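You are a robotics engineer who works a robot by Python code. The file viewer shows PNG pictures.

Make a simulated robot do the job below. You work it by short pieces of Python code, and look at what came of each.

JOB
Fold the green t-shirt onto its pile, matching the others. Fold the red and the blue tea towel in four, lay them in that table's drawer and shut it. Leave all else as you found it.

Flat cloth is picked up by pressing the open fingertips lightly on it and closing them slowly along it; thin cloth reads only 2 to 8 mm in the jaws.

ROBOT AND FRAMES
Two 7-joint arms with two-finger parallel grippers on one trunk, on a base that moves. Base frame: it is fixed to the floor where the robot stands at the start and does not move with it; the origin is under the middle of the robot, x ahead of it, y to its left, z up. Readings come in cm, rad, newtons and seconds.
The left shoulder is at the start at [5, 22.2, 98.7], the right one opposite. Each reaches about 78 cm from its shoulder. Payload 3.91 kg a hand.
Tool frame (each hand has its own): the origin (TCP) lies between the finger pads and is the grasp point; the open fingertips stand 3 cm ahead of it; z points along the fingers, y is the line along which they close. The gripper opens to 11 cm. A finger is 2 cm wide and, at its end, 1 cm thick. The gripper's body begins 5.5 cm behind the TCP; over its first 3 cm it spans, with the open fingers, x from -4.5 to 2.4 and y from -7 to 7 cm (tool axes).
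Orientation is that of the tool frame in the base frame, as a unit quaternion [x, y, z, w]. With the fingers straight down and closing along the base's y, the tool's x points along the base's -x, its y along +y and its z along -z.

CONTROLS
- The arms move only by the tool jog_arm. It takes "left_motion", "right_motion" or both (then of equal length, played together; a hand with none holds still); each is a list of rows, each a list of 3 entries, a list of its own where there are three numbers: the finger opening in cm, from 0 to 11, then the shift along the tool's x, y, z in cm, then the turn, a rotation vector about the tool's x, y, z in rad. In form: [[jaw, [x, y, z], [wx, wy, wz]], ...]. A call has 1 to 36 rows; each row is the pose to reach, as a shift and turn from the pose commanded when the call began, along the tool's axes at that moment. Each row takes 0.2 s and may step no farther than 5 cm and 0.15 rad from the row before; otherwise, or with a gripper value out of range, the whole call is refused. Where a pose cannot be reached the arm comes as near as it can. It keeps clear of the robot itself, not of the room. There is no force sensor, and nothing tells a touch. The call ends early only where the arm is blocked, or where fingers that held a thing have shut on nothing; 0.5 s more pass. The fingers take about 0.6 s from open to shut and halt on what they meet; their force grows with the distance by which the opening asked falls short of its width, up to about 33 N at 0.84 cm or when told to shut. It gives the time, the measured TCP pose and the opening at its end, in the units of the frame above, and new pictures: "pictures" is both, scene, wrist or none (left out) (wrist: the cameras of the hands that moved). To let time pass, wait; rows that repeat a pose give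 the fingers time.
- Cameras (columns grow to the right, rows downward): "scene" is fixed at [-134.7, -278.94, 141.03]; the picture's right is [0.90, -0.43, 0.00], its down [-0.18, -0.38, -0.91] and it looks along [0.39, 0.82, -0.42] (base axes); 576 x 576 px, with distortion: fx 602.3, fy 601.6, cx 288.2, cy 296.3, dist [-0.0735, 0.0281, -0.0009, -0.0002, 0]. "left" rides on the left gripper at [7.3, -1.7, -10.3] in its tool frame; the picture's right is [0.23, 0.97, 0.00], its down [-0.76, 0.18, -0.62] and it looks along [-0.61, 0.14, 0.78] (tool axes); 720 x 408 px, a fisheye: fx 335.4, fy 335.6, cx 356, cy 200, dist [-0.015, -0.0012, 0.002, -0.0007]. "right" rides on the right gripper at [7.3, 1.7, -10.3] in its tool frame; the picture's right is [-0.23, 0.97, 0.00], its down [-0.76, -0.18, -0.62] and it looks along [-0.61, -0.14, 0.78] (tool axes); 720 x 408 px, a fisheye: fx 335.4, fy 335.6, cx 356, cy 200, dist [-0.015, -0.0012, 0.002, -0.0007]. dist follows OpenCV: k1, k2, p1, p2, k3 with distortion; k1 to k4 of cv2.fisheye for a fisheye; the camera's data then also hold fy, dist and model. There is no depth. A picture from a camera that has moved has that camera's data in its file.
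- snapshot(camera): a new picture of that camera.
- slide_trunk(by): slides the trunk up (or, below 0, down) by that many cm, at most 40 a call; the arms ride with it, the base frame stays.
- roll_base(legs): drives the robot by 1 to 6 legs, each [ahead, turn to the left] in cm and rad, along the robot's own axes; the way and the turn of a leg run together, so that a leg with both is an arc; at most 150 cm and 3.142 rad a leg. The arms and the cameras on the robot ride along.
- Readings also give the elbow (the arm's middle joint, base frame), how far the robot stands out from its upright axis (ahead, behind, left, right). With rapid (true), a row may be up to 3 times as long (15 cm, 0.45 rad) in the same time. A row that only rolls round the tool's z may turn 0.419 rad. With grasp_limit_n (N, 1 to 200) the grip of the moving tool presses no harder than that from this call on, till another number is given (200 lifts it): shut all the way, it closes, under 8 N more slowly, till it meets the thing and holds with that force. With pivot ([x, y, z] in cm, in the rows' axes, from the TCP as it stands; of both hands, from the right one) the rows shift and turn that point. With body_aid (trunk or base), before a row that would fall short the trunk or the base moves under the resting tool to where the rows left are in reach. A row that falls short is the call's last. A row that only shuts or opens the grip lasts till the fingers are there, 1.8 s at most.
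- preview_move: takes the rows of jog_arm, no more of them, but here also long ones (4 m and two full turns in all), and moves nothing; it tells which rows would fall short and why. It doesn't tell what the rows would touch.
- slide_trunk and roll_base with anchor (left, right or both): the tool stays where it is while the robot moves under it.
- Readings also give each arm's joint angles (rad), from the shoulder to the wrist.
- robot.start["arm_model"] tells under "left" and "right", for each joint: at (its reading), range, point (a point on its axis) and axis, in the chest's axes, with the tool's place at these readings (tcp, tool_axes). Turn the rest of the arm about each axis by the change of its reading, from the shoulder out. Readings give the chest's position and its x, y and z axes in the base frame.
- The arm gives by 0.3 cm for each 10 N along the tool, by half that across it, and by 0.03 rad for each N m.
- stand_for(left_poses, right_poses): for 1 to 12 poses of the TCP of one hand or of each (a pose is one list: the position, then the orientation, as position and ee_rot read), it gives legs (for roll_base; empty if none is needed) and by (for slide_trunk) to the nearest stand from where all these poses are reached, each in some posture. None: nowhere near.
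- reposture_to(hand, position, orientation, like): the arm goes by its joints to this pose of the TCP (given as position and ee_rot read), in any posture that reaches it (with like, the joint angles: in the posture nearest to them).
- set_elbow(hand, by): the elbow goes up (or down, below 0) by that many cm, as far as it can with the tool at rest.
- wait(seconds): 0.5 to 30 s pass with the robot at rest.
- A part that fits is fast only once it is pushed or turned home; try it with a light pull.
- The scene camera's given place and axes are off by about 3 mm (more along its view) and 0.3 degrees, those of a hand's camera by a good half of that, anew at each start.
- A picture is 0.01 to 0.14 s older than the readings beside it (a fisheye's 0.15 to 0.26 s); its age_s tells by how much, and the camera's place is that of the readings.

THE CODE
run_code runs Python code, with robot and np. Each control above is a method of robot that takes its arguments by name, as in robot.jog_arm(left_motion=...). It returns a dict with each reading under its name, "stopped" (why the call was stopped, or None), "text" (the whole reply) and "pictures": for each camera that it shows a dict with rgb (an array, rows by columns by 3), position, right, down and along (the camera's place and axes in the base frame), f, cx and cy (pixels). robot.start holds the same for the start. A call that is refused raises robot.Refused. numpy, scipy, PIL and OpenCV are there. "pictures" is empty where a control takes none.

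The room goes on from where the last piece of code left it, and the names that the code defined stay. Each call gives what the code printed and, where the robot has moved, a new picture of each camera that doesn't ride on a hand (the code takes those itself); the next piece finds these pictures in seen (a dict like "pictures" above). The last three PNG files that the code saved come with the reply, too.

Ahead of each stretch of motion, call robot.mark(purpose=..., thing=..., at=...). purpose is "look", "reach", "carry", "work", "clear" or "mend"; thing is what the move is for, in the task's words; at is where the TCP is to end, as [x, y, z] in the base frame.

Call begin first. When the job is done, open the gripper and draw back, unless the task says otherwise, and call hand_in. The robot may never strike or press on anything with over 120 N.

Request:
begin()

```text
The code runs in /workdir/runs/start0.
t: 0.0
left_position: [52.56, 24.5, 102.45]
left_ee_rot: [-0.001, 1.0, -0.001, 0.0]
left_opening: 10.99
left_joint angles: [2.297, 0.48, -2.169, 1.044, 2.217, -1.723, 0.419]
left_elbow: [26.1, 34.5, 115.9]
right_position: [35.23, -19.67, 95.21]
right_ee_rot: [0.0, 1.0, 0.0, 0.0]
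right_opening: 10.99
right_joint angles: [2.18, 0.915, -1.731, 2.04, -1.096, 1.695, -2.016]
right_elbow: [21.4, -44.6, 109.7]
trunk travel left (down, up): [-22.9, 25.3]
robot x, y, heading: [-0.02, -0.2, -0.002]
stands out: [57.0, 29.0, 42.0, 51.0]
chest position: [0.0, -0.0, 98.72]
chest axes: [[1.0, 0.0, 0.0], [0.0, 1.0, 0.0], [0.0, 0.0, 1.0]]
at 0 s; pictures: scene
```

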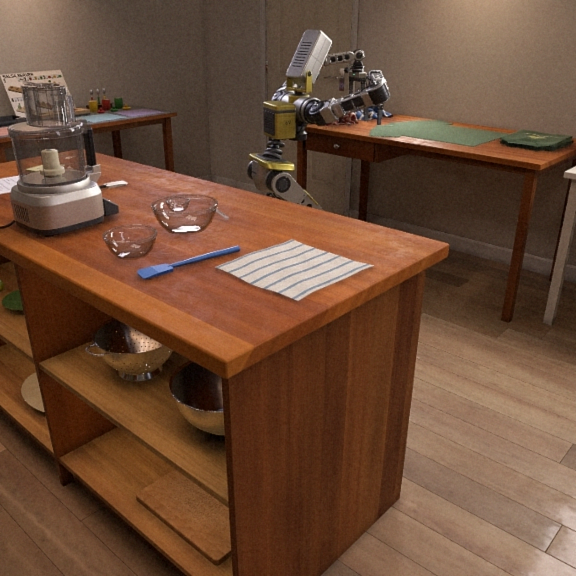

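```python
import numpy as np, cv2
from PIL import Image
print(robot.start.keys())
for k,v in robot.start.items():
    if k not in('pictures','text'): print(k,v)
S={}
for c in ['scene','left','right']:
    r=robot.snapshot(camera=c)
    p=r['pictures'][c]; S[c]=p
    print({k:v for k,v in p.items() if k!='rgb'})
Image.fromarray(S['left']['rgb']).resize((1440,816),Image.LANCZOS).save('l.png')
Image.fromarray(S['right']['rgb']).resize((1440,816),Image.LANCZOS).save('r.png')
Image.fromarray(S['scene']['rgb']).crop((240,20,576,240)).resize((1344,880),Image.LANCZOS).save('s.png')
```

```text
dict_keys(['stopped', 'text', 't', 'left_position', 'left_ee_rot', 'left_opening', 'left_joint angles', 'left_elbow', 'right_position', 'right_ee_rot', 'right_opening', 'right_joint angles', 'right_elbow', 'trunk travel left (down, up)', 'robot x, y, heading', 'stands out', 'chest position', 'chest axes', 'pictures', 'arm_model'])
stopped None
t 0.0
left_position [52.56, 24.5, 102.45]
left_ee_rot [-0.001, 1.0, -0.001, 0.0]
left_opening 10.99
left_joint angles [2.297, 0.48, -2.169, 1.044, 2.217, -1.723, 0.419]
left_elbow [26.1, 34.5, 115.9]
right_position [35.23, -19.67, 95.21]
right_ee_rot [0.0, 1.0, 0.0, 0.0]
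right_opening 10.99
right_joint angles [2.18, 0.915, -1.731, 2.04, -1.096, 1.695, -2.016]
right_elbow [21.4, -44.6, 109.7]
trunk travel left (down, up) [-22.9, 25.3]
robot x, y, heading [-0.02, -0.2, -0.002]
stands out [57.0, 29.0, 42.0, 51.0]
chest position [0.0, -0.0, 98.72]
chest axes [[1.0, 0.0, 0.0], [0.0, 1.0, 0.0], [0.0, 0.0, 1.0]]
arm_model {'left': {'at': [2.29668, 0.48066, -2.16927, 1.04318, 2.21622, -1.72247, 0.41818], 'range': [[-1.15192, 2.96706], [-0.40143, 2.56563], [-2.56563, 2.56563], [0.03491, 2.51327], [-2.86234, 2.86234], [-2.00713, 2.00713], [-3.00197, 3.00197]], 'point': [[5.0, 15.78, 0.0], [5.0, 22.22, 0.0], [10.92, 26.35, 5.25], [26.06, 34.52, 17.18], [34.87, 32.37, 19.76], [52.57, 24.53, 22.72], [52.57, 24.52, 17.22]], 'axis': [[0.0, -1.0, 0.0], [-0.6638, 0.0, 0.7479], [-0.6632, -0.4624, -0.5885], [0.3536, 0.4995, -0.7909], [-0.9039, 0.4002, -0.1514], [-0.4051, -0.9143, 0.002], [0.0006, 0.002, 1.0]], 'slides': [False, False, False, False, False, False, False], 'tcp': [52.56, 24.5, 3.72], 'tool_axes': [[-1.0, -0.0011, 0.0006], [-0.0011, 1.0, -0.002], [-0.0006, -0.002, -1.0]]}, 'right': {'at': [2.17957, 0.91438, -1.73172, 2.04046, -1.09589, 1.69506, -2.0162], 'range': [[-1.15192, 2.96706], [-0.40143, 2.56563], [-2.56563, 2.56563], [0.03491, 2.51327], [-2.86234, 2.86234], [-2.00713, 2.00713], [-3.00197, 3.00197]], 'point': [[5.0, -15.78, 0.0], [5.0, -22.22, 0.0], [9.47, -29.3, 3.12], [21.37, -44.59, 11.02], [26.86, -37.21, 13.07], [35.22, -19.67, 15.49], [35.22, -19.67, 9.99]], 'axis': [[0.0, -1.0, 0.0], [0.5719, 0.0, -0.8203], [0.5006, -0.7922, 0.349], [-0.4604, 0.0977, 0.8823], [0.4271, 0.8957, 0.1236], [-0.9026, 0.4304, -0.0004], [0.0002, -0.0005, -1.0]], 'slides': [False, False, False, False, False, False, False], 'tcp': [35.23, -19.67, -3.51],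 'tool_axes': [[-1.0, -0.0004, -0.0002], [-0.0004, 1.0, -0.0005], [0.0002, -0.0005, -1.0]]}}
{'position': array([-134.7 , -278.94,  141.03]), 'right': array([ 0.9048, -0.4258,  0.    ]), 'down': array([-0.1797, -0.3818, -0.9066]), 'along': array([ 0.386 ,  0.8203, -0.422 ]), 'f': 602.3, 'cx': 288.2, 'cy': 296.3, 'fy': 601.6, 'dist': array([-0.0735,  0.0281, -0.0009, -0.0002,  0.    ]), 'model': 'radial', 'age_s': 0.031}
{'position': array([ 45.35,  22.85, 112.86]), 'right': array([-0.2288,  0.9735, -0.0012]), 'down': array([0.7616, 0.1798, 0.6227]), 'along': array([ 0.6064,  0.1415, -0.7825]), 'f': 335.4, 'cx': 356.0, 'cy': 200.0, 'fy': 335.6, 'dist': array([-0.015 , -0.0012,  0.002 , -0.0007]), 'model': 'fisheye', 'age_s': 0.204}
{'position': array([ 27.96, -17.96, 105.53]), 'right': array([2.262e-01, 9.740e-01, 2.000e-04]), 'down': array([ 0.7614, -0.177 ,  0.6236]), 'along': array([ 0.6074, -0.1409, -0.7818]), 'f': 335.4, 'cx': 356.0, 'cy': 200.0, 'fy': 335.6, 'dist': array([-0.015 , -0.0012,  0.002 , -0.0007]), 'model': 'fisheye', 'age_s': 0.223}
at 0 s; pictures: l.png, r.png, s.png
```

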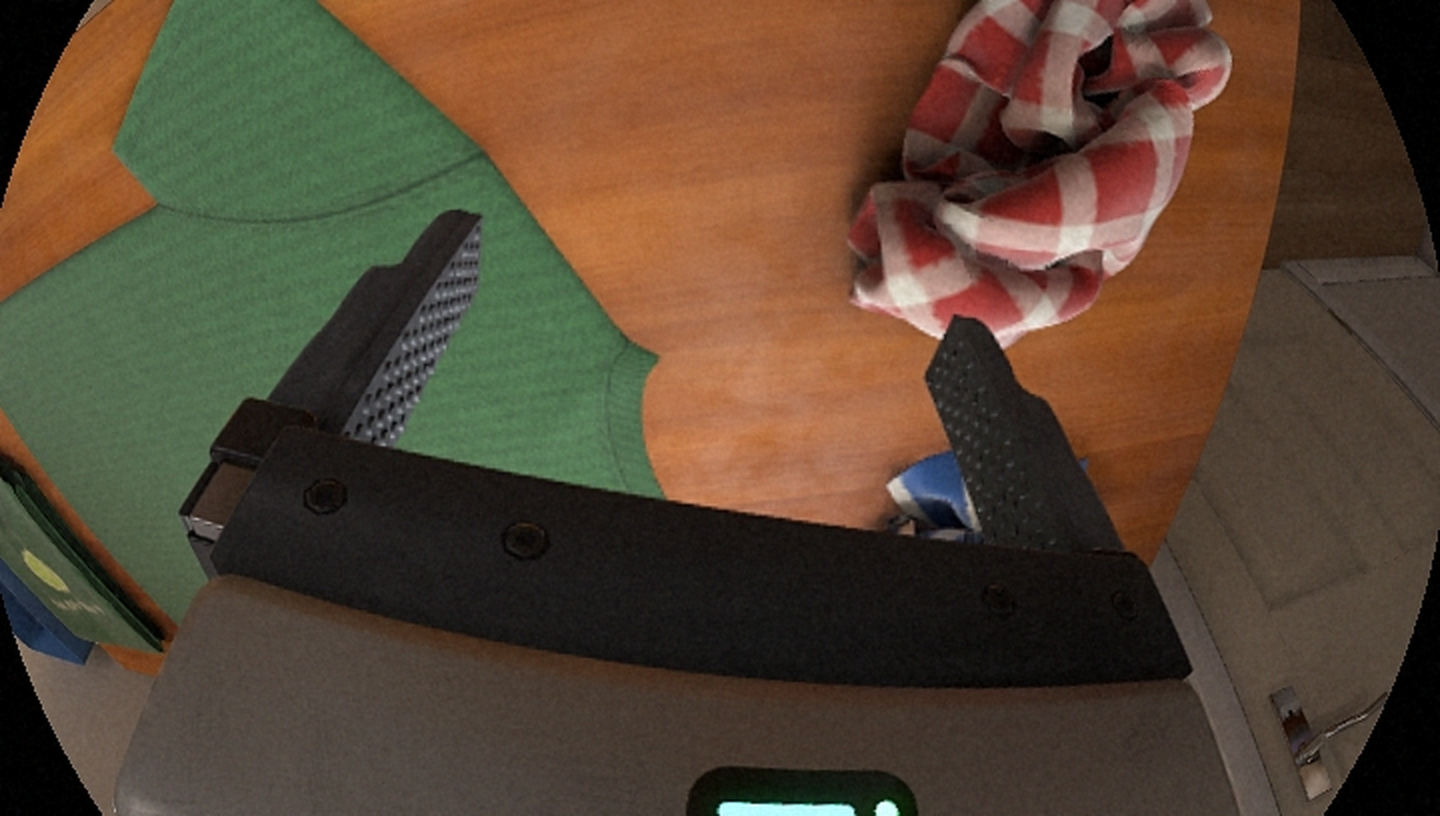

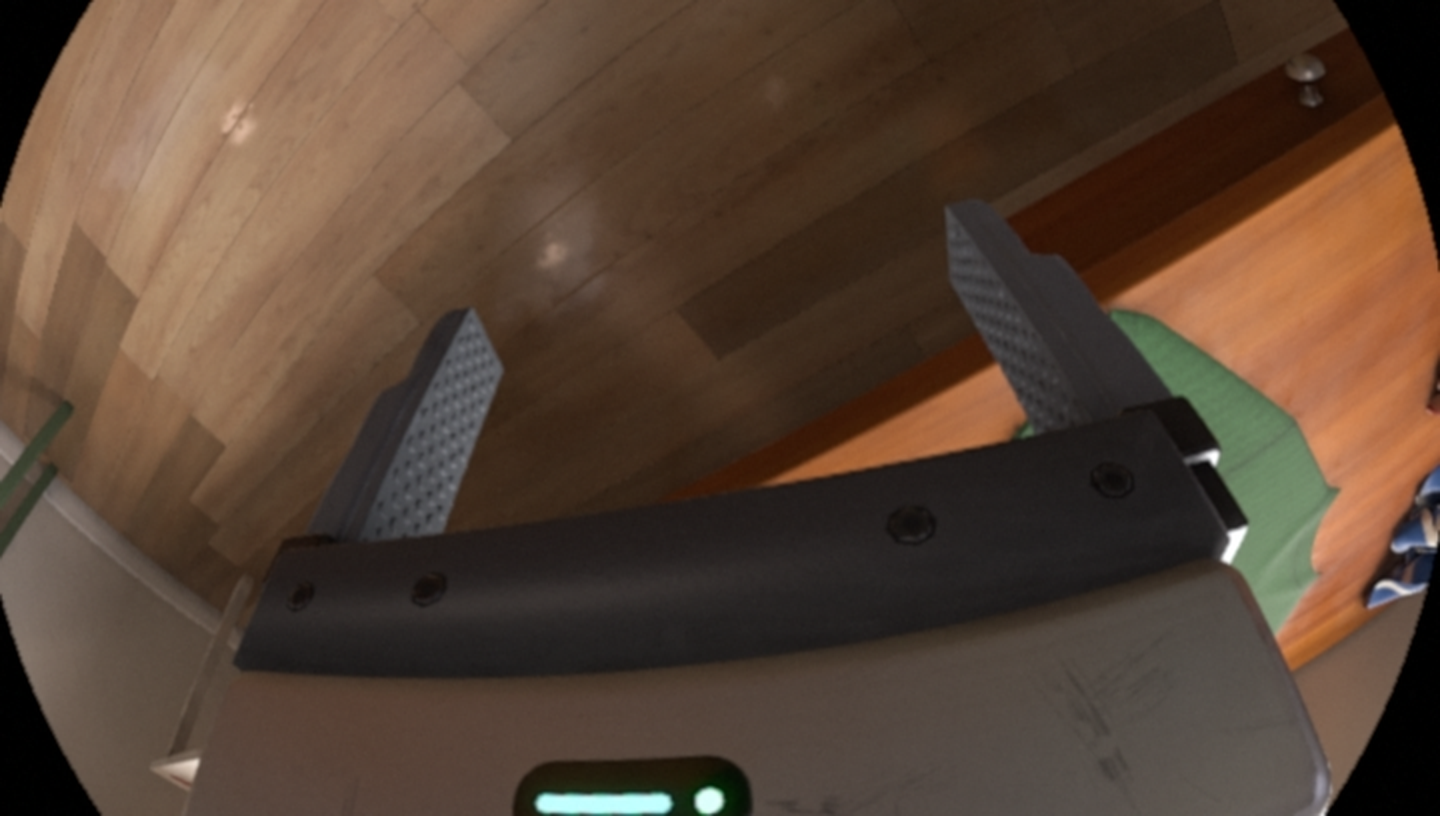

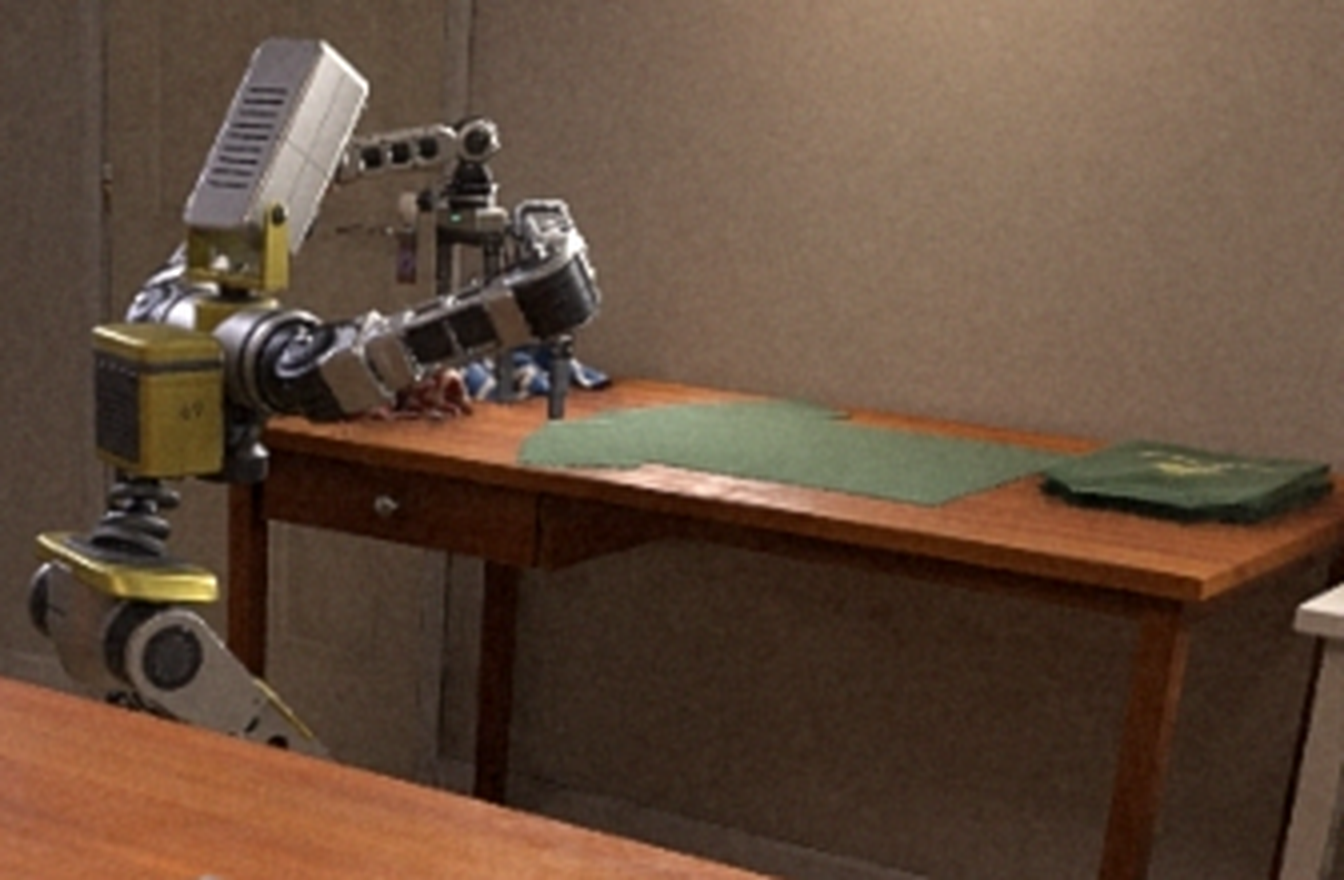

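```python
import numpy as np, cv2
from PIL import Image, ImageDraw
from scipy.spatial.transform import Rotation as Rot
np.set_printoptions(precision=2,suppress=True,linewidth=160)
def KK(p): return np.array([[p['f'],0,p['cx']],[0,p['fy'],p['cy']],[0,0,1.]])
def RR(p): return np.array([p['right'],p['down'],p['along']],float)
def rays(p,uv):
    uv=np.asarray(uv,float).reshape(-1,1,2)
    if p['model']=='fisheye':
        x=(uv[:,0,0]-p['cx'])/p['f']; y=(uv[:,0,1]-p['cy'])/p['fy']
        td=np.hypot(x,y); th=td.copy(); k=p['dist']
        for i in range(20):
            th=td/(1+k[0]*th**2+k[1]*th**4+k[2]*th**6+k[3]*th**8)
        s=np.sin(th)/np.maximum(td,1e-9)
        d=np.c_[x*s,y*s,np.cos(th)]
    else:
        n=cv2.undistortPoints(uv,KK(p),np.array(p['dist'],float)).reshape(-1,2)
        d=np.c_[n,np.ones(len(n))]
    d=d@RR(p)
    return d/np.linalg.norm(d,axis=1,keepdims=True)
def proj(p,X):
    X=np.asarray(X,float).reshape(-1,3)
    c=(X-p['position'])@RR(p).T
    if p['model']=='fisheye':
        r=np.hypot(c[:,0],c[:,1]); th=np.arctan2(r,c[:,2]); k=p['dist']
        td=th*(1+k[0]*th**2+k[1]*th**4+k[2]*th**6+k[3]*th**8)
        s=td/np.maximum(r,1e-9)
        uv=np.c_[p['cx']+p['f']*c[:,0]*s,p['cy']+p['fy']*c[:,1]*s]
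        uv[th>1.4]=-1e4
        return uv
    x=c[:,0]/c[:,2]; y=c[:,1]/c[:,2]; k=p['dist']; r2=x*x+y*y
    f=1+k[0]*r2+k[1]*r2**2+k[4]*r2**3
    xd=x*f+2*k[2]*x*y+k[3]*(r2+2*x*x); yd=y*f+k[2]*(r2+2*y*y)+2*k[3]*x*y
    return np.c_[p['cx']+p['f']*xd,p['cy']+p['fy']*yd]
def onz(p,uv,z):
    d=rays(p,uv); o=np.array(p['position'],float)
    return o+d*((z-o[2])/d[:,2])[:,None]
def tri(obs):
    A=np.zeros((3,3)); b=np.zeros(3); L=[]
    for p,uv in obs:
        d=rays(p,uv)[0]; o=np.array(p['position'],float); M=np.eye(3)-np.outer(d,d); A+=M; b+=M@o; L.append((M,o))
    X=np.linalg.solve(A,b)
    return X,[round(float(np.linalg.norm(M@(X-o))),2) for M,o in L]
def top(p,z,xr,yr,s=8,grid=10,name=None,pts=None):
    # top view: up = +x, left = +y
    xs=np.arange(xr[1],xr[0],-1/s); ys=np.arange(yr[1],yr[0],-1/s)
    Y,X=np.meshgrid(ys,xs)
    uv=proj(p,np.c_[X.ravel(),Y.ravel(),np.full(X.size,z)]).astype(np.float32)
    im=cv2.remap(p['rgb'],uv[:,0].reshape(X.shape),uv[:,1].reshape(X.shape),cv2.INTER_CUBIC)
    if name is None: return im
    return drawgrid(im,xr,yr,s,grid,name,pts)
def drawgrid(im,xr,yr,s,grid,name,pts=None):
    I=Image.fromarray(im); D=ImageDraw.Draw(I,'RGBA')
    if grid:
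        for x in np.arange(np.ceil(xr[0]/grid)*grid,xr[1],grid):
            v=(xr[1]-x)*s; D.line([(0,v),(I.width,v)],fill=(255,255,255,70)); D.text((2,v),'x%d'%x,fill=(255,255,0,255))
        for y in np.arange(np.ceil(yr[0]/grid)*grid,yr[1],grid):
            u=(yr[1]-y)*s; D.line([(u,0),(u,I.height)],fill=(255,255,255,70)); D.text((u+2,2),'y%d'%y,fill=(255,255,0,255))
    if pts is not None:
        for q in pts:
            u=(yr[1]-q[1])*s; v=(xr[1]-q[0])*s; D.ellipse([u-3,v-3,u+3,v+3],outline=(0,255,255,255))
    I.save(name); return I
def crop(p,box,k,name):
    I=Image.fromarray(p['rgb']).crop(box); I=I.resize((I.width*k,I.height*k),Image.BICUBIC); I.save(name)
# scene: average several frames to cut the grain
def avg(c,n=6):
    ps=[robot.snapshot(camera=c)['pictures'][c] for i in range(n)]
    p=dict(ps[-1]); p['rgb']=np.mean([q['rgb'].astype(float) for q in ps],0).round().astype(np.uint8); return p
S0={c:avg(c,8) for c in ['scene','left','right']}
sc=S0['scene']
def s4(u,v): return (240+u/4-0.375,20+v/4-0.375)
def h2(u,v): return (u/2-0.25,v/2-0.25)
print('knob',tri([(sc,s4(384,505)),(S0['right'],h2(1305,68))]))
print('collar near', tri([(S0['left'],h2(659,356)),(S0['right'],h2(1339,490))]))
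print('shoulder', tri([(S0['left'],h2(487,153)),(S0['right'],h2(1296,420))]))
print('sleeve', tri([(S0['left'],h2(113,150)),(S0['right'],h2(1013,437)),(sc,s4(606,470))]))
print('hem far', tri([(S0['left'],h2(172,625)),(sc,s4(1080,458))]))
for z in (72,75,78):
    print(z,onz(sc,[s4(1200,580),s4(260,428),s4(945,503),s4(645,380)],z))
crop(sc,(290,90,576,190),5,'s.png')
```

```text
knob (array([34.57, 16.08, 75.49]), [1.14, 1.14])
collar near (array([66.77, 24.82, 81.97]), [0.09, 0.09])
shoulder (array([56.64, 14.25, 81.92]), [0.16, 0.16])
sleeve (array([54.42, -8.01, 83.39]), [3.32, 2.71, 0.77])
hem far (array([117.68, -28.67,  83.92]), [0.17, 0.17])
72 [[118.46 -52.32  72.  ]
 [ 58.47 104.6   72.  ]
 [122.71   2.29  72.  ]
 [154.44 125.93  72.  ]]
75 [[107.46 -62.17  75.  ]
 [ 50.07  87.94  75.  ]
 [111.53  -9.94  75.  ]
 [141.87 108.34  75.  ]]
78 [[ 96.46 -72.02  78.  ]
 [ 41.68  71.27  78.  ]
 [100.34 -22.16  78.  ]
 [129.31  90.74  78.  ]]
at 0 s; pictures: s.png
```

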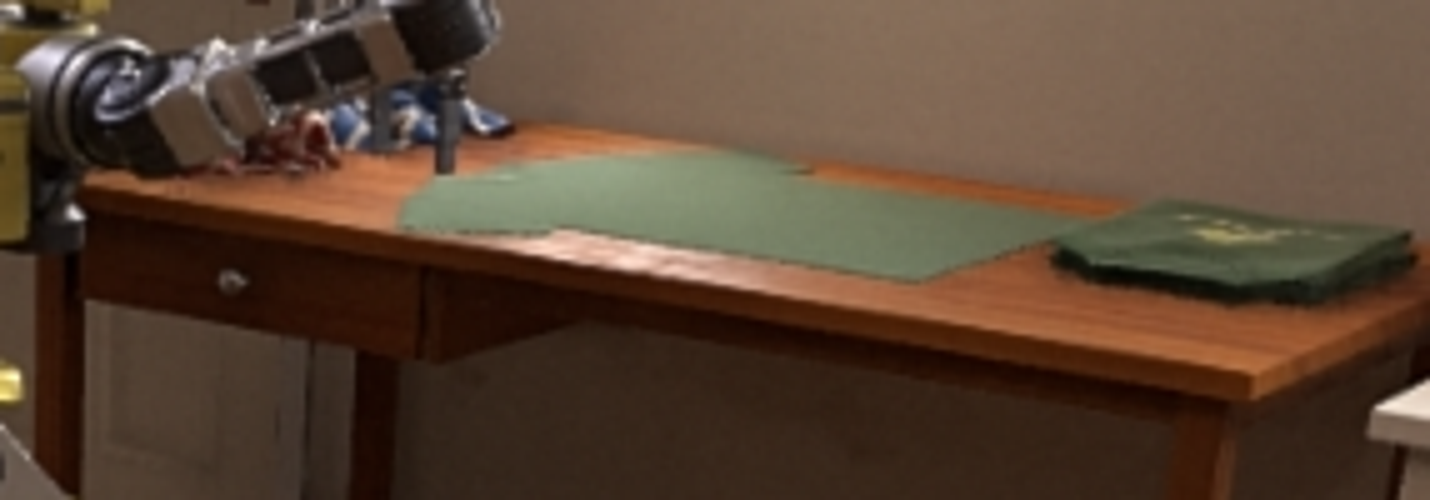

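```python
top(S0['left'],82,(20,130),(-100,70),7,name='a.png')
top(S0['scene'],82,(20,130),(-110,70),7,name='b.png')
top(S0['right'],82,(20,130),(-100,70),7,name='c.png')
```

```text
at 0 s; pictures: a.png, b.png, c.png
```

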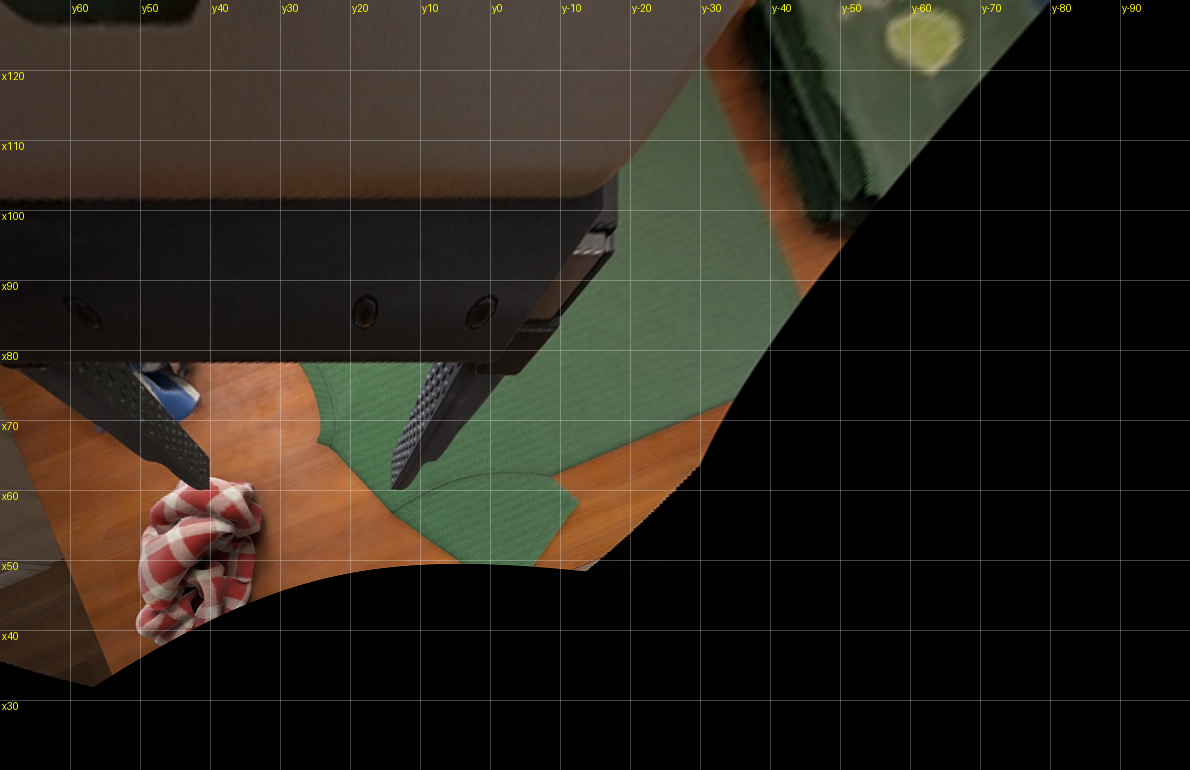

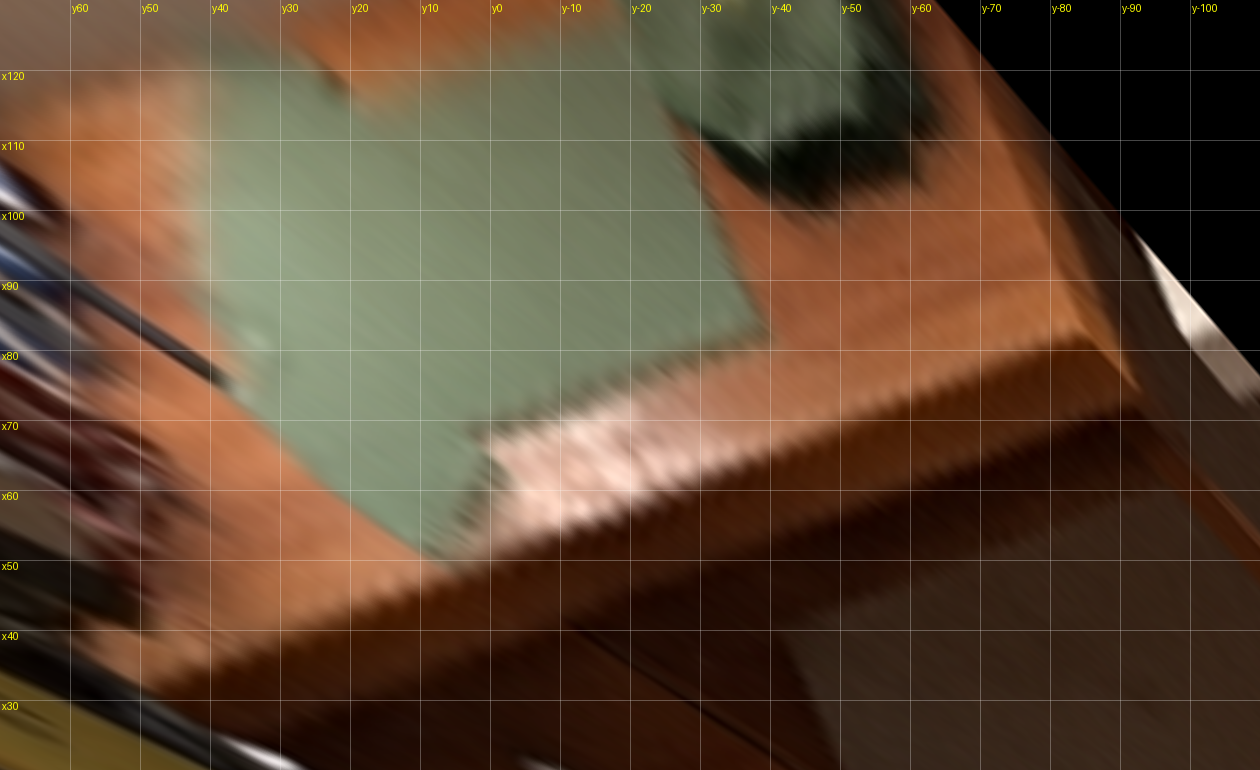

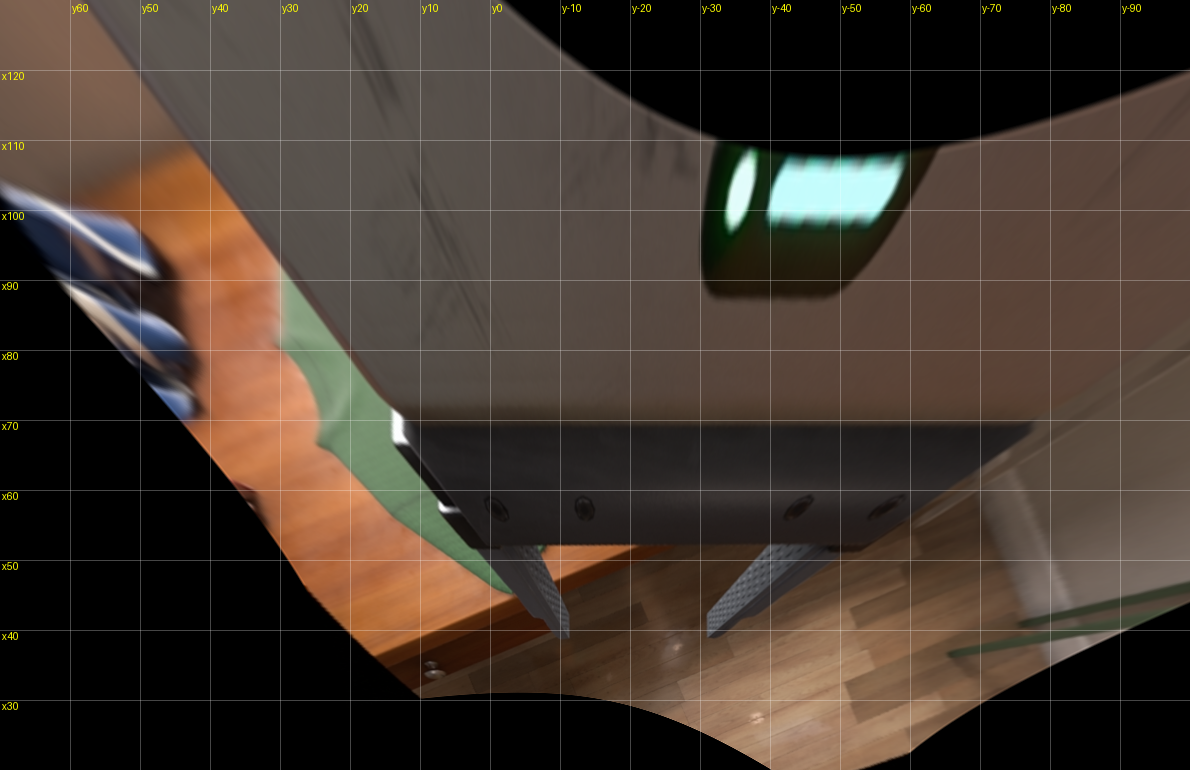

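```python
ZT=82.0
ANG=np.radians(22.5)
def setang(a):
    global ANG,RT
    ANG=a; RT=Rot.from_euler('z',a).as_matrix()
setang(ANG)
def W(p): return np.asarray(p,float)@RT.T      # table frame -> base
def T(p): return np.asarray(p,float)@RT        # base -> table frame
def tp(p):
    q=dict(p)
    for k in('position','right','down','along'): q[k]=T(p[k])
    return q
top(tp(S0['left']),ZT,(30,130),(-130,50),7,name='a.png')
top(tp(S0['right']),ZT,(30,130),(-60,50),7,name='c.png')
crop(S0['left'],(0,200,130,360),7,'b.png')
AM=robot.start['arm_model']
def fk(h,q,full=False):
    m=AM[h]; R=np.eye(3); t=np.zeros(3); P=[];A=[]
    for i in range(7):
        a=np.array(m['axis'][i]); a/=np.linalg.norm(a); p=np.array(m['point'][i])
        P.append(R@p+t); A.append(R@a)
        Ri=Rot.from_rotvec(a*(q[i]-m['at'][i])).as_matrix()
        t=R@(p-Ri@p)+t; R=R@Ri
    x=R@np.array(m['tcp'])+t; Rt=R@np.array(m['tool_axes']).T
    if full: return x,Rt,np.array(P),np.array(A)
    return x,Rt
for h in('left','right'):
    P=np.array(AM[h]['point']); print(np.linalg.norm(P[3]-P[1]),np.linalg.norm(P[5]-P[3]),np.linalg.norm(np.array(AM[h]['tcp'])-P[5]))
print(robot.start['text'])
```

```text
29.832297933615507 28.86644765120918 19.000026315771247
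29.830088836609256 28.858444171507237 19.000002631578763
t: 0.0
left_position: [52.56, 24.5, 102.45]
left_ee_rot: [-0.001, 1.0, -0.001, 0.0]
left_opening: 10.99
left_joint angles: [2.297, 0.48, -2.169, 1.044, 2.217, -1.723, 0.419]
left_elbow: [26.1, 34.5, 115.9]
right_position: [35.23, -19.67, 95.21]
right_ee_rot: [0.0, 1.0, 0.0, 0.0]
right_opening: 10.99
right_joint angles: [2.18, 0.915, -1.731, 2.04, -1.096, 1.695, -2.016]
right_elbow: [21.4, -44.6, 109.7]
trunk travel left (down, up): [-22.9, 25.3]
robot x, y, heading: [-0.02, -0.2, -0.002]
stands out: [57.0, 29.0, 42.0, 51.0]
chest position: [0.0, -0.0, 98.72]
chest axes: [[1.0, 0.0, 0.0], [0.0, 1.0, 0.0], [0.0, 0.0, 1.0]]
at 0 s; pictures: a.png, c.png, b.png
```

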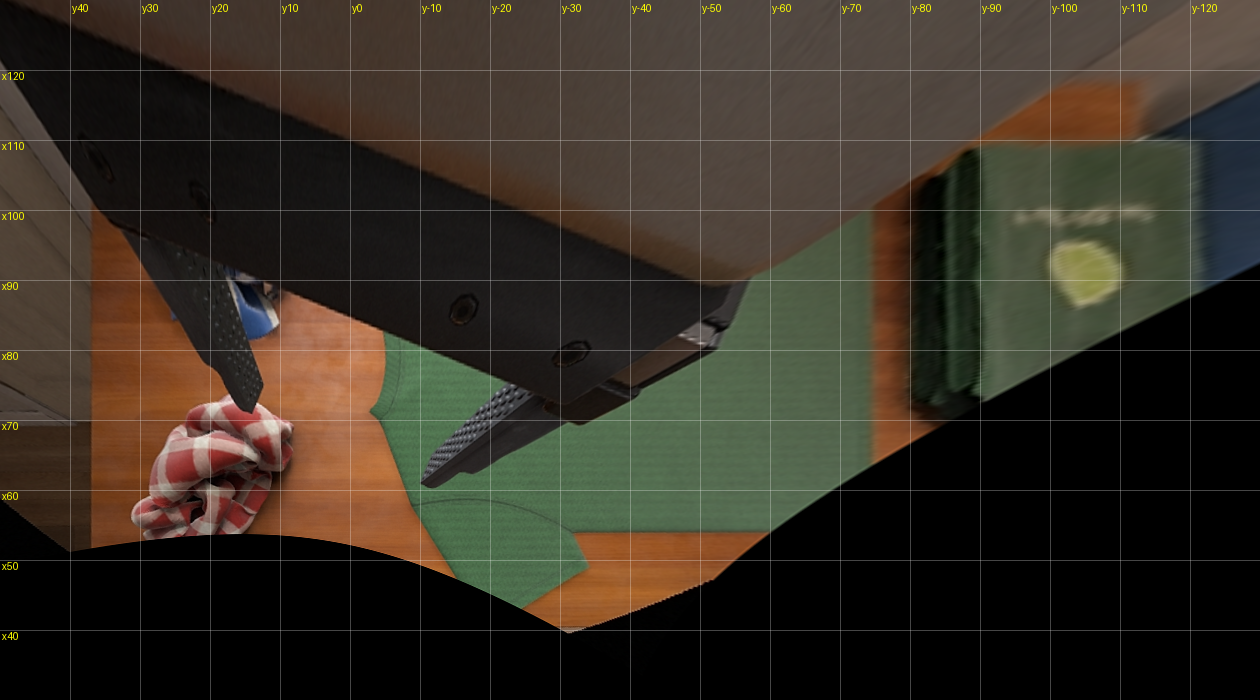

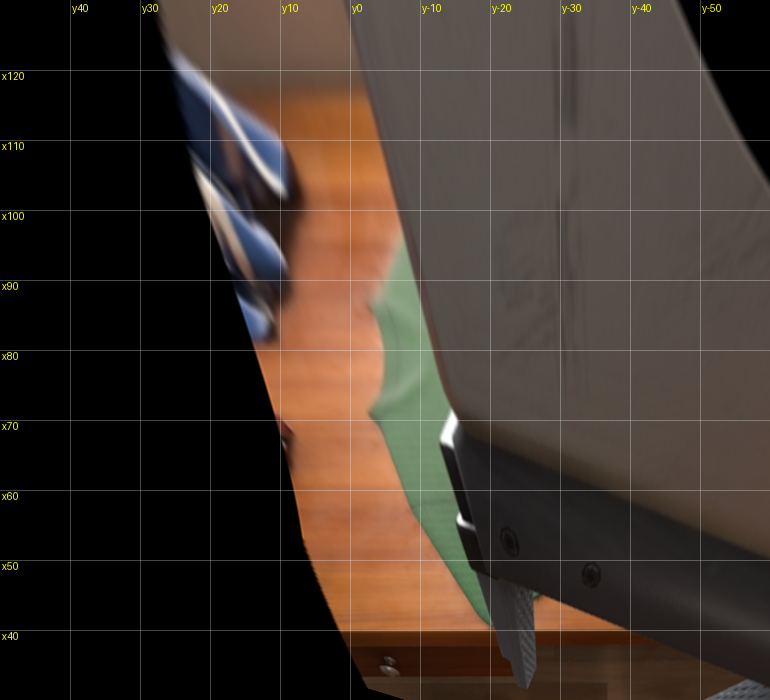

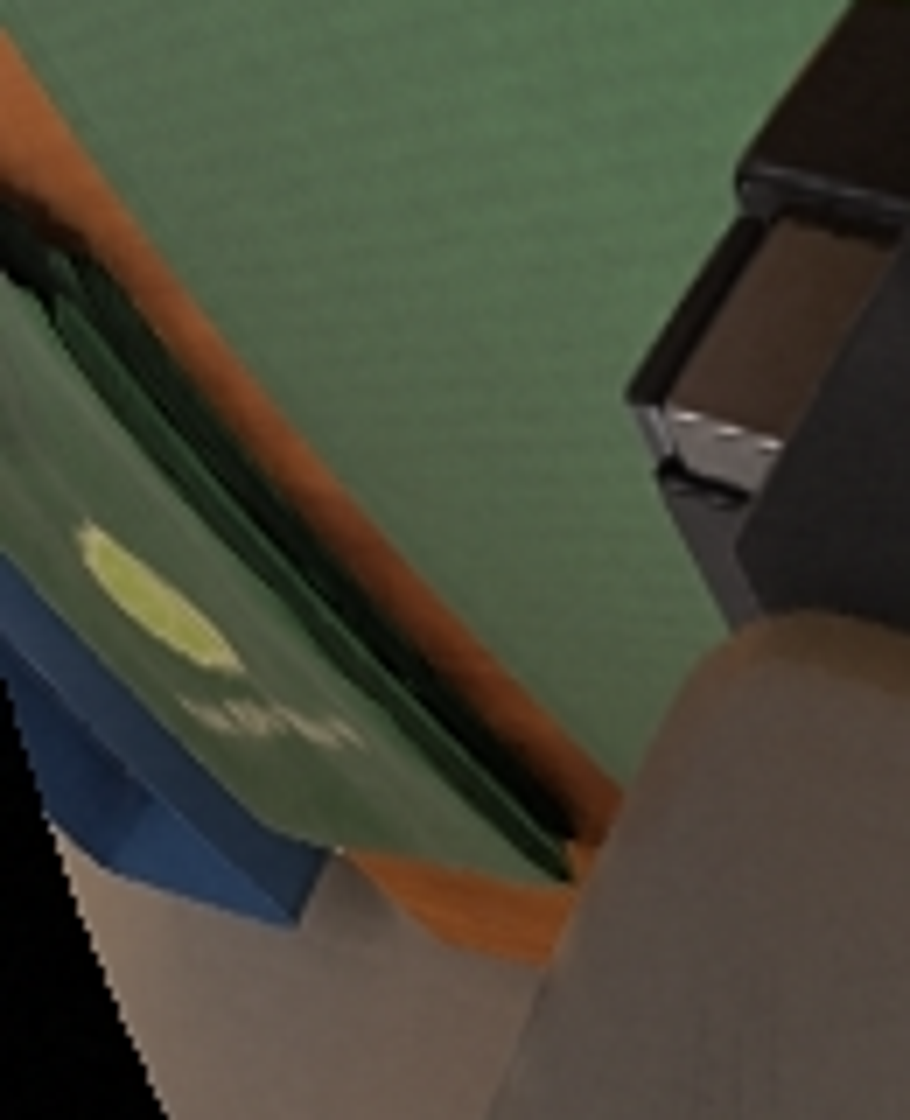

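```python
sc=S0['scene']
box=(230,20,400,220);k=6
I=Image.fromarray((255*(sc['rgb']/255.)**0.7).astype(np.uint8)).crop(box).resize(((box[2]-box[0])*k,(box[3]-box[1])*k),Image.BICUBIC)
D=ImageDraw.Draw(I,'RGBA')
def P2(X): 
    uv=proj(sc,X); return [((u+0.5-box[0])*k,(v+0.5-box[1])*k) for u,v in uv]
for x in(-20,-10,0,10,20,30):
    D.line(P2([[x,0,30],[x,0,140]]),fill=(0,255,255,120)); D.text(P2([[x,0,135]])[0],str(x))
for z in range(40,140,10):
    D.line(P2([[-20,0,z],[30,0,z]]),fill=(0,255,255,120)); D.text(P2([[-24,0,z]])[0],str(z))
I.save('a.png')
box=(440,100,576,340);k=4
crop(sc,box,k,'b.png')
print(T(onz(sc,[(507,321),(548,324)],0)))
```

```text
[[  46.28 -105.84    0.  ]
 [  57.31 -123.14    0.  ]]
at 0 s; pictures: a.png, b.png
```

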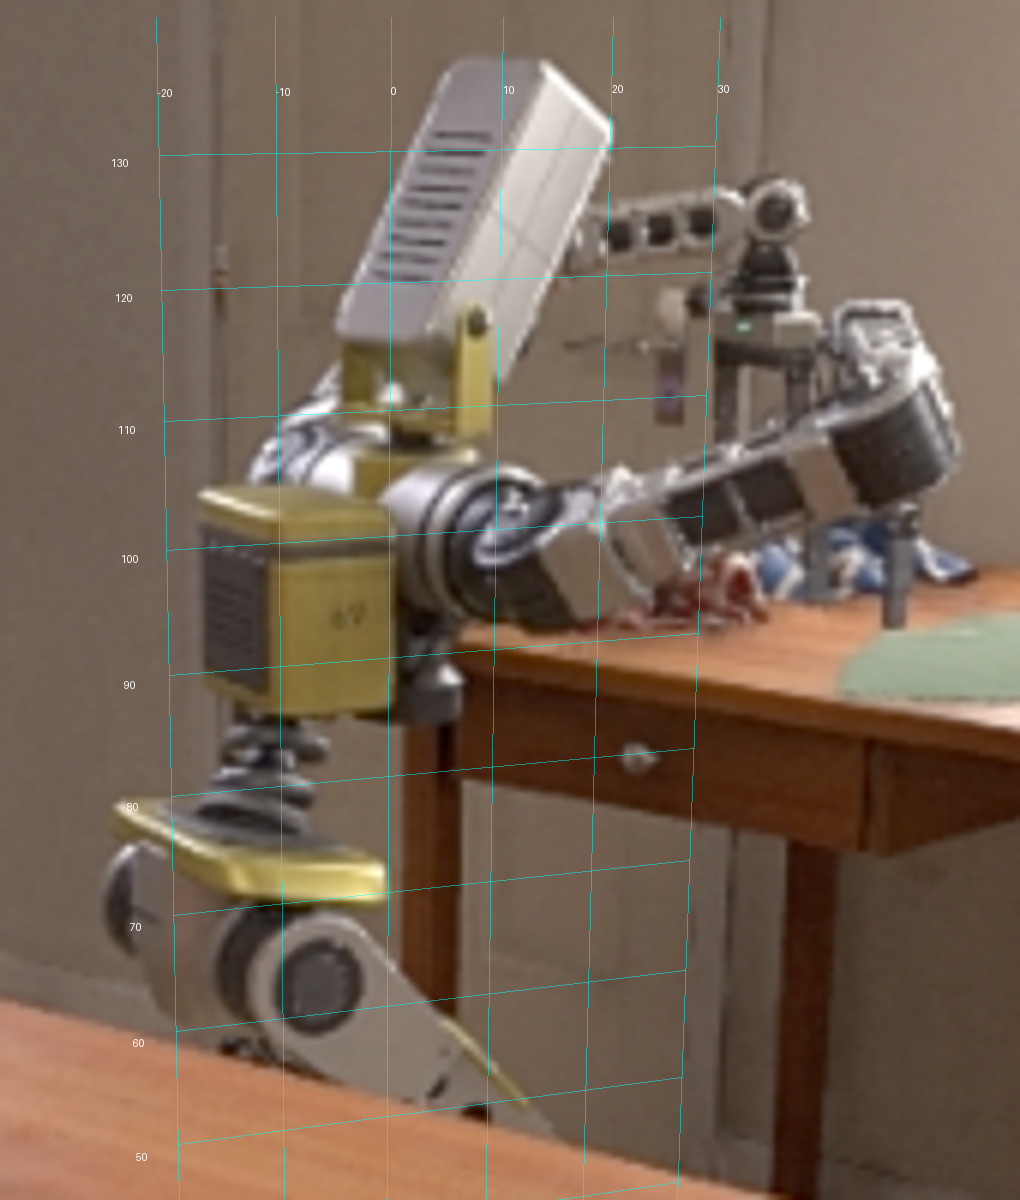

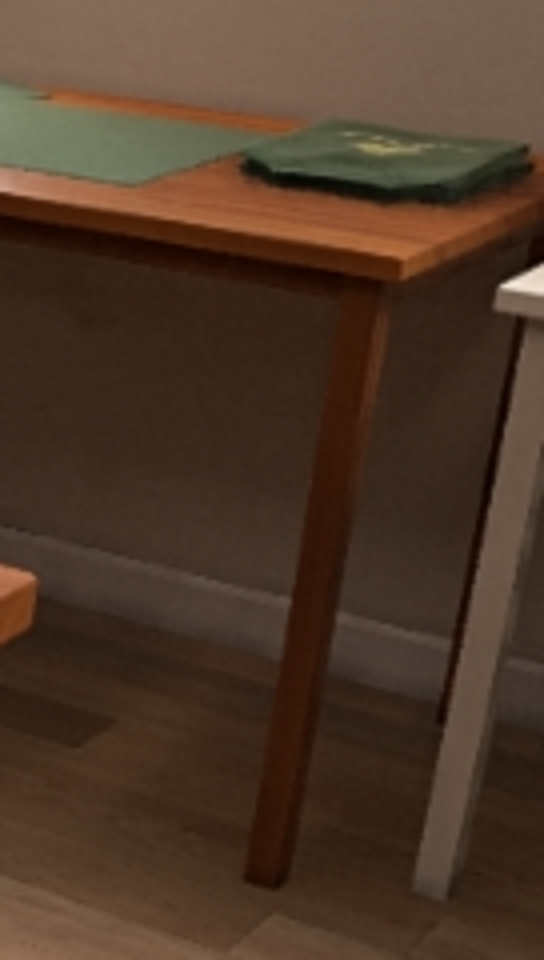

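```python
print('island', T(onz(sc,[(448,244),(95,153)],90)), T(onz(sc,[(400,498)],0)))
ST=dict(robot.start)
def upd(r):
    global ST
    for k,v in r.items():
        if k not in('pictures','text'): ST[k]=v
    return r
def pose(h):   # in table frame
    return T(ST[h+'_position']), RT.T@Rot.from_quat(ST[h+'_ee_rot']).as_matrix()
def basepose():
    b=ST['robot x, y, heading']; p=T([b[0],b[1],0]); return np.array([p[0],p[1],np.degrees(b[2]-ANG)])
R0=np.diag([-1.,1,-1])
def ori(yaw=0,pitch=0,roll=0):
    # yaw about vertical; pitch>0: fingers lean ahead; roll>0: fingers lean to the left (before yaw)
    return Rot.from_euler('z',yaw,degrees=True).as_matrix()@Rot.from_euler('y',-pitch,degrees=True).as_matrix()@Rot.from_euler('x',roll,degrees=True).as_matrix()@R0
def status():
    print('t',ST['t'],'base',basepose(),'chest z',ST['chest position'][2],'stopped',ST['stopped'])
    for h in('left','right'):
        p,R=pose(h); print(h,p,'z-axis',R[:,2],'y-axis',R[:,1],'open',ST[h+'_opening'],'q',np.array(ST[h+'_joint angles']),'elb',T(ST[h+'_elbow']))
def ik(h,x,R,q0,it=60,qref=None):
    q=np.array(q0,float); rg=np.array(AM[h]['range']); mid=rg.mean(1); sp=(rg[:,1]-rg[:,0])/2
    for i in range(it):
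        p,Rc,P,A=fk(h,q,True)
        e=np.r_[(x-p)/30,Rot.from_matrix(R@Rc.T).as_rotvec()]
        J=np.r_[np.cross(A,p-P).T/30,A.T]
        Ji=J.T@np.linalg.inv(J@J.T+1e-3*np.eye(6))
        g=-((q-mid)/sp)**7*0.15
        dq=Ji@e+(np.eye(7)-Ji@J)@g
        n=np.abs(dq).max()
        if n>0.2: dq*=0.2/n
        q=np.clip(q+dq,rg[:,0]+.02,rg[:,1]-.02)
        if np.linalg.norm(e)<1e-3 and i>3: break
    p,Rc=fk(h,q)
    return q,np.linalg.norm(x-p),Rot.from_matrix(R@Rc.T).magnitude()
def simpath(h,poses,base,cz,q0=None,verbose=True):
    q=np.array(ST[h+'_joint angles']) if q0 is None else q0
    Rb=Rot.from_euler('z',base[2],degrees=True).as_matrix(); o=np.array([base[0],base[1],cz]); worst=0
    for p,R in poses:
        q,e,a=ik(h,Rb.T@(np.array(p)-o),Rb.T@R,q); worst=max(worst,e+30*a)
        if verbose: print(h,np.array(p),'err %.1f %.2f'%(e,a),q,'elbow',Rb@fk(h,q,True)[2][3]+o)
    return q,worst
for cz in(105,115):
  print(cz)
  simpath('left',[([44.5,-27,85],ori(0,25)),([28,-27,88],ori(0,10)),([47,-27,104],ori(0,0)),([66,-27,87],ori(0,-10))],(4,-46,0),cz)
  simpath('right',[([55.5,-72,85],ori(0,25)),([39,-72,88],ori(0,10)),([47,-72,94],ori(0,0)),([56,-72,87],ori(0,-10))],(4,-46,0),cz)
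```

```text
island [[-100.59 -141.02   90.  ]
 [ -99.16   23.7    90.  ]] [[ -97.6  -133.67    0.  ]]
105
left [ 44.5 -27.   85. ] err 0.0 0.00 [ 2.15  0.82 -2.34  2.29  1.17 -1.02  1.54] elbow [ 27.59  -2.9  115.41]
left [ 28 -27  88] err 7.4 0.24 [ 1.9   1.15 -1.8   2.49  1.52 -1.48  1.58] elbow [ 22.39   2.55 109.17]
left [ 47 -27 104] err 0.0 0.00 [ 2.08  0.74 -1.66  1.68  1.97 -1.78  0.96] elbow [ 29.41  -5.14 116.22]
left [ 66 -27  87] err 1.5 0.02 [ 1.59 -0.02 -1.71  0.08  1.73 -1.74  0.09] elbow [ 38.73 -26.27 105.32]
right [ 55.5 -72.   85. ] err 0.0 0.00 [ 1.77  0.97 -1.92  1.84 -1.87  1.09 -2.18] elbow [ 27.17 -91.69 108.01]
right [ 39 -72  88] err 0.0 0.00 [ 1.91  1.26 -1.88  2.32 -1.63  1.43 -2.08] elbow [ 19.61 -95.92 108.12]
right [ 47 -72  94] err 0.0 0.00 [ 1.96  0.98 -1.8   1.82 -1.34  1.61 -2.32] elbow [ 26.06 -91.82 111.46]
right [ 56 -72  87] err 0.0 0.00 [ 1.74  0.65 -1.84  1.21 -1.3   1.61 -2.62] elbow [ 33.56 -84.77 108.55]
115
left [ 44.5 -27.   85. ] err 0.0 0.00 [ 1.8   0.78 -2.35  2.19  0.8  -0.98  1.72] elbow [ 30.96  -3.93 118.69]
left [ 28 -27  88] err 5.7 0.17 [ 1.3   1.11 -1.79  2.49  0.93 -1.48  1.61] elbow [ 23.31   2.02 110.55]
left [ 47 -27 104] err 0.0 0.00 [ 1.73  0.81 -1.51  1.83  1.72 -1.71  1.03] elbow [ 30.68  -3.6  118.59]
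left [ 66 -27  87] err 2.2 0.02 [ 1.42  0.07 -1.59  0.25  1.59 -1.57  0.18] elbow [ 38.49 -23.62 110.5 ]
right [ 55.5 -72.   85. ] err 0.0 0.00 [ 1.57  0.91 -2.    1.75 -2.07  0.9  -2.06] elbow [ 28.8  -90.52 114.13]
right [ 39 -72  88] err 0.0 0.00 [ 1.65  1.21 -2.    2.28 -1.95  1.21 -2.  ] elbow [ 21.15 -95.46 115.16]
right [ 47 -72  94] err 0.0 0.00 [ 1.75  0.99 -1.86  1.86 -1.52  1.41 -2.29] elbow [ 26.75 -92.05 117.6 ]
right [ 56 -72  87] err 0.0 0.00 [ 1.53  0.62 -1.84  1.15 -1.39  1.44 -2.64] elbow [ 34.25 -84.04 113.52]
at 0 s; pictures: none, as the robot has not moved
```

```python
def mark(purpose,thing,at): robot.mark(purpose=purpose,thing=thing,at=[float(round(x,1)) for x in W(at)])
def wrap(a): return (a+np.pi)%(2*np.pi)-np.pi
def legs_to(u,v,hd,back=False):
    b=basepose(); d=np.array([u,v])-b[:2]; a=np.arctan2(d[1],d[0]); L=np.linalg.norm(d)
    if back: a=wrap(a+np.pi); L=-L
    return [[0,float(wrap(a-np.radians(b[2])))],[float(L),0],[0,float(wrap(np.radians(hd)-a))]]
mark('reach','green t-shirt',[60,-21.5,122])
upd(robot.slide_trunk(by=19))
L=legs_to(8,-46,0); print(L)
upd(robot.roll_base(legs=L)); status(); print(ST['stands out'])
def shots(n=3,cams=('left','right')):
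    return {c:tp(avg(c,n)) for c in cams}
S1=shots()
def both(S,name,k=1):
    im=np.vstack([S[c]['rgb'][::-1,::-1] for c in S]); I=Image.fromarray(im); I=I.resize((int(I.width*k),int(I.height*k)),Image.BICUBIC); I.save(name)
both(S1,'a.png',1.5)
top(S1['left'],ZT,(30,125),(-125,45),7,name='b.png')
top(S1['right'],ZT,(30,125),(-125,45),7,name='c.png')
```

```text
[[0, -1.0012425312431117], [46.53241217206901, 0], [0, 1.3959416129418356]]
t 12.0 base [  7.88 -47.08  -0.21] chest z 117.72 stopped None
left [ 60.21 -22.87 121.43] z-axis [-0. -0. -1.] y-axis [ 0.  1. -0.] open 10.99 q [ 2.29  0.48 -2.16  1.04  2.21 -1.72  0.42] elb [ 33.81 -12.71 134.9 ]
right [ 42.66 -67.   114.21] z-axis [ 0.  0. -1.] y-axis [0. 1. 0.] open 10.99 q [ 2.17  0.92 -1.73  2.04 -1.1   1.7  -2.02] elb [ 28.63 -91.85 128.6 ]
[57.0, 29.0, 42.0, 51.0]
at 12 s; pictures: scene, a.png, b.png, c.png
```

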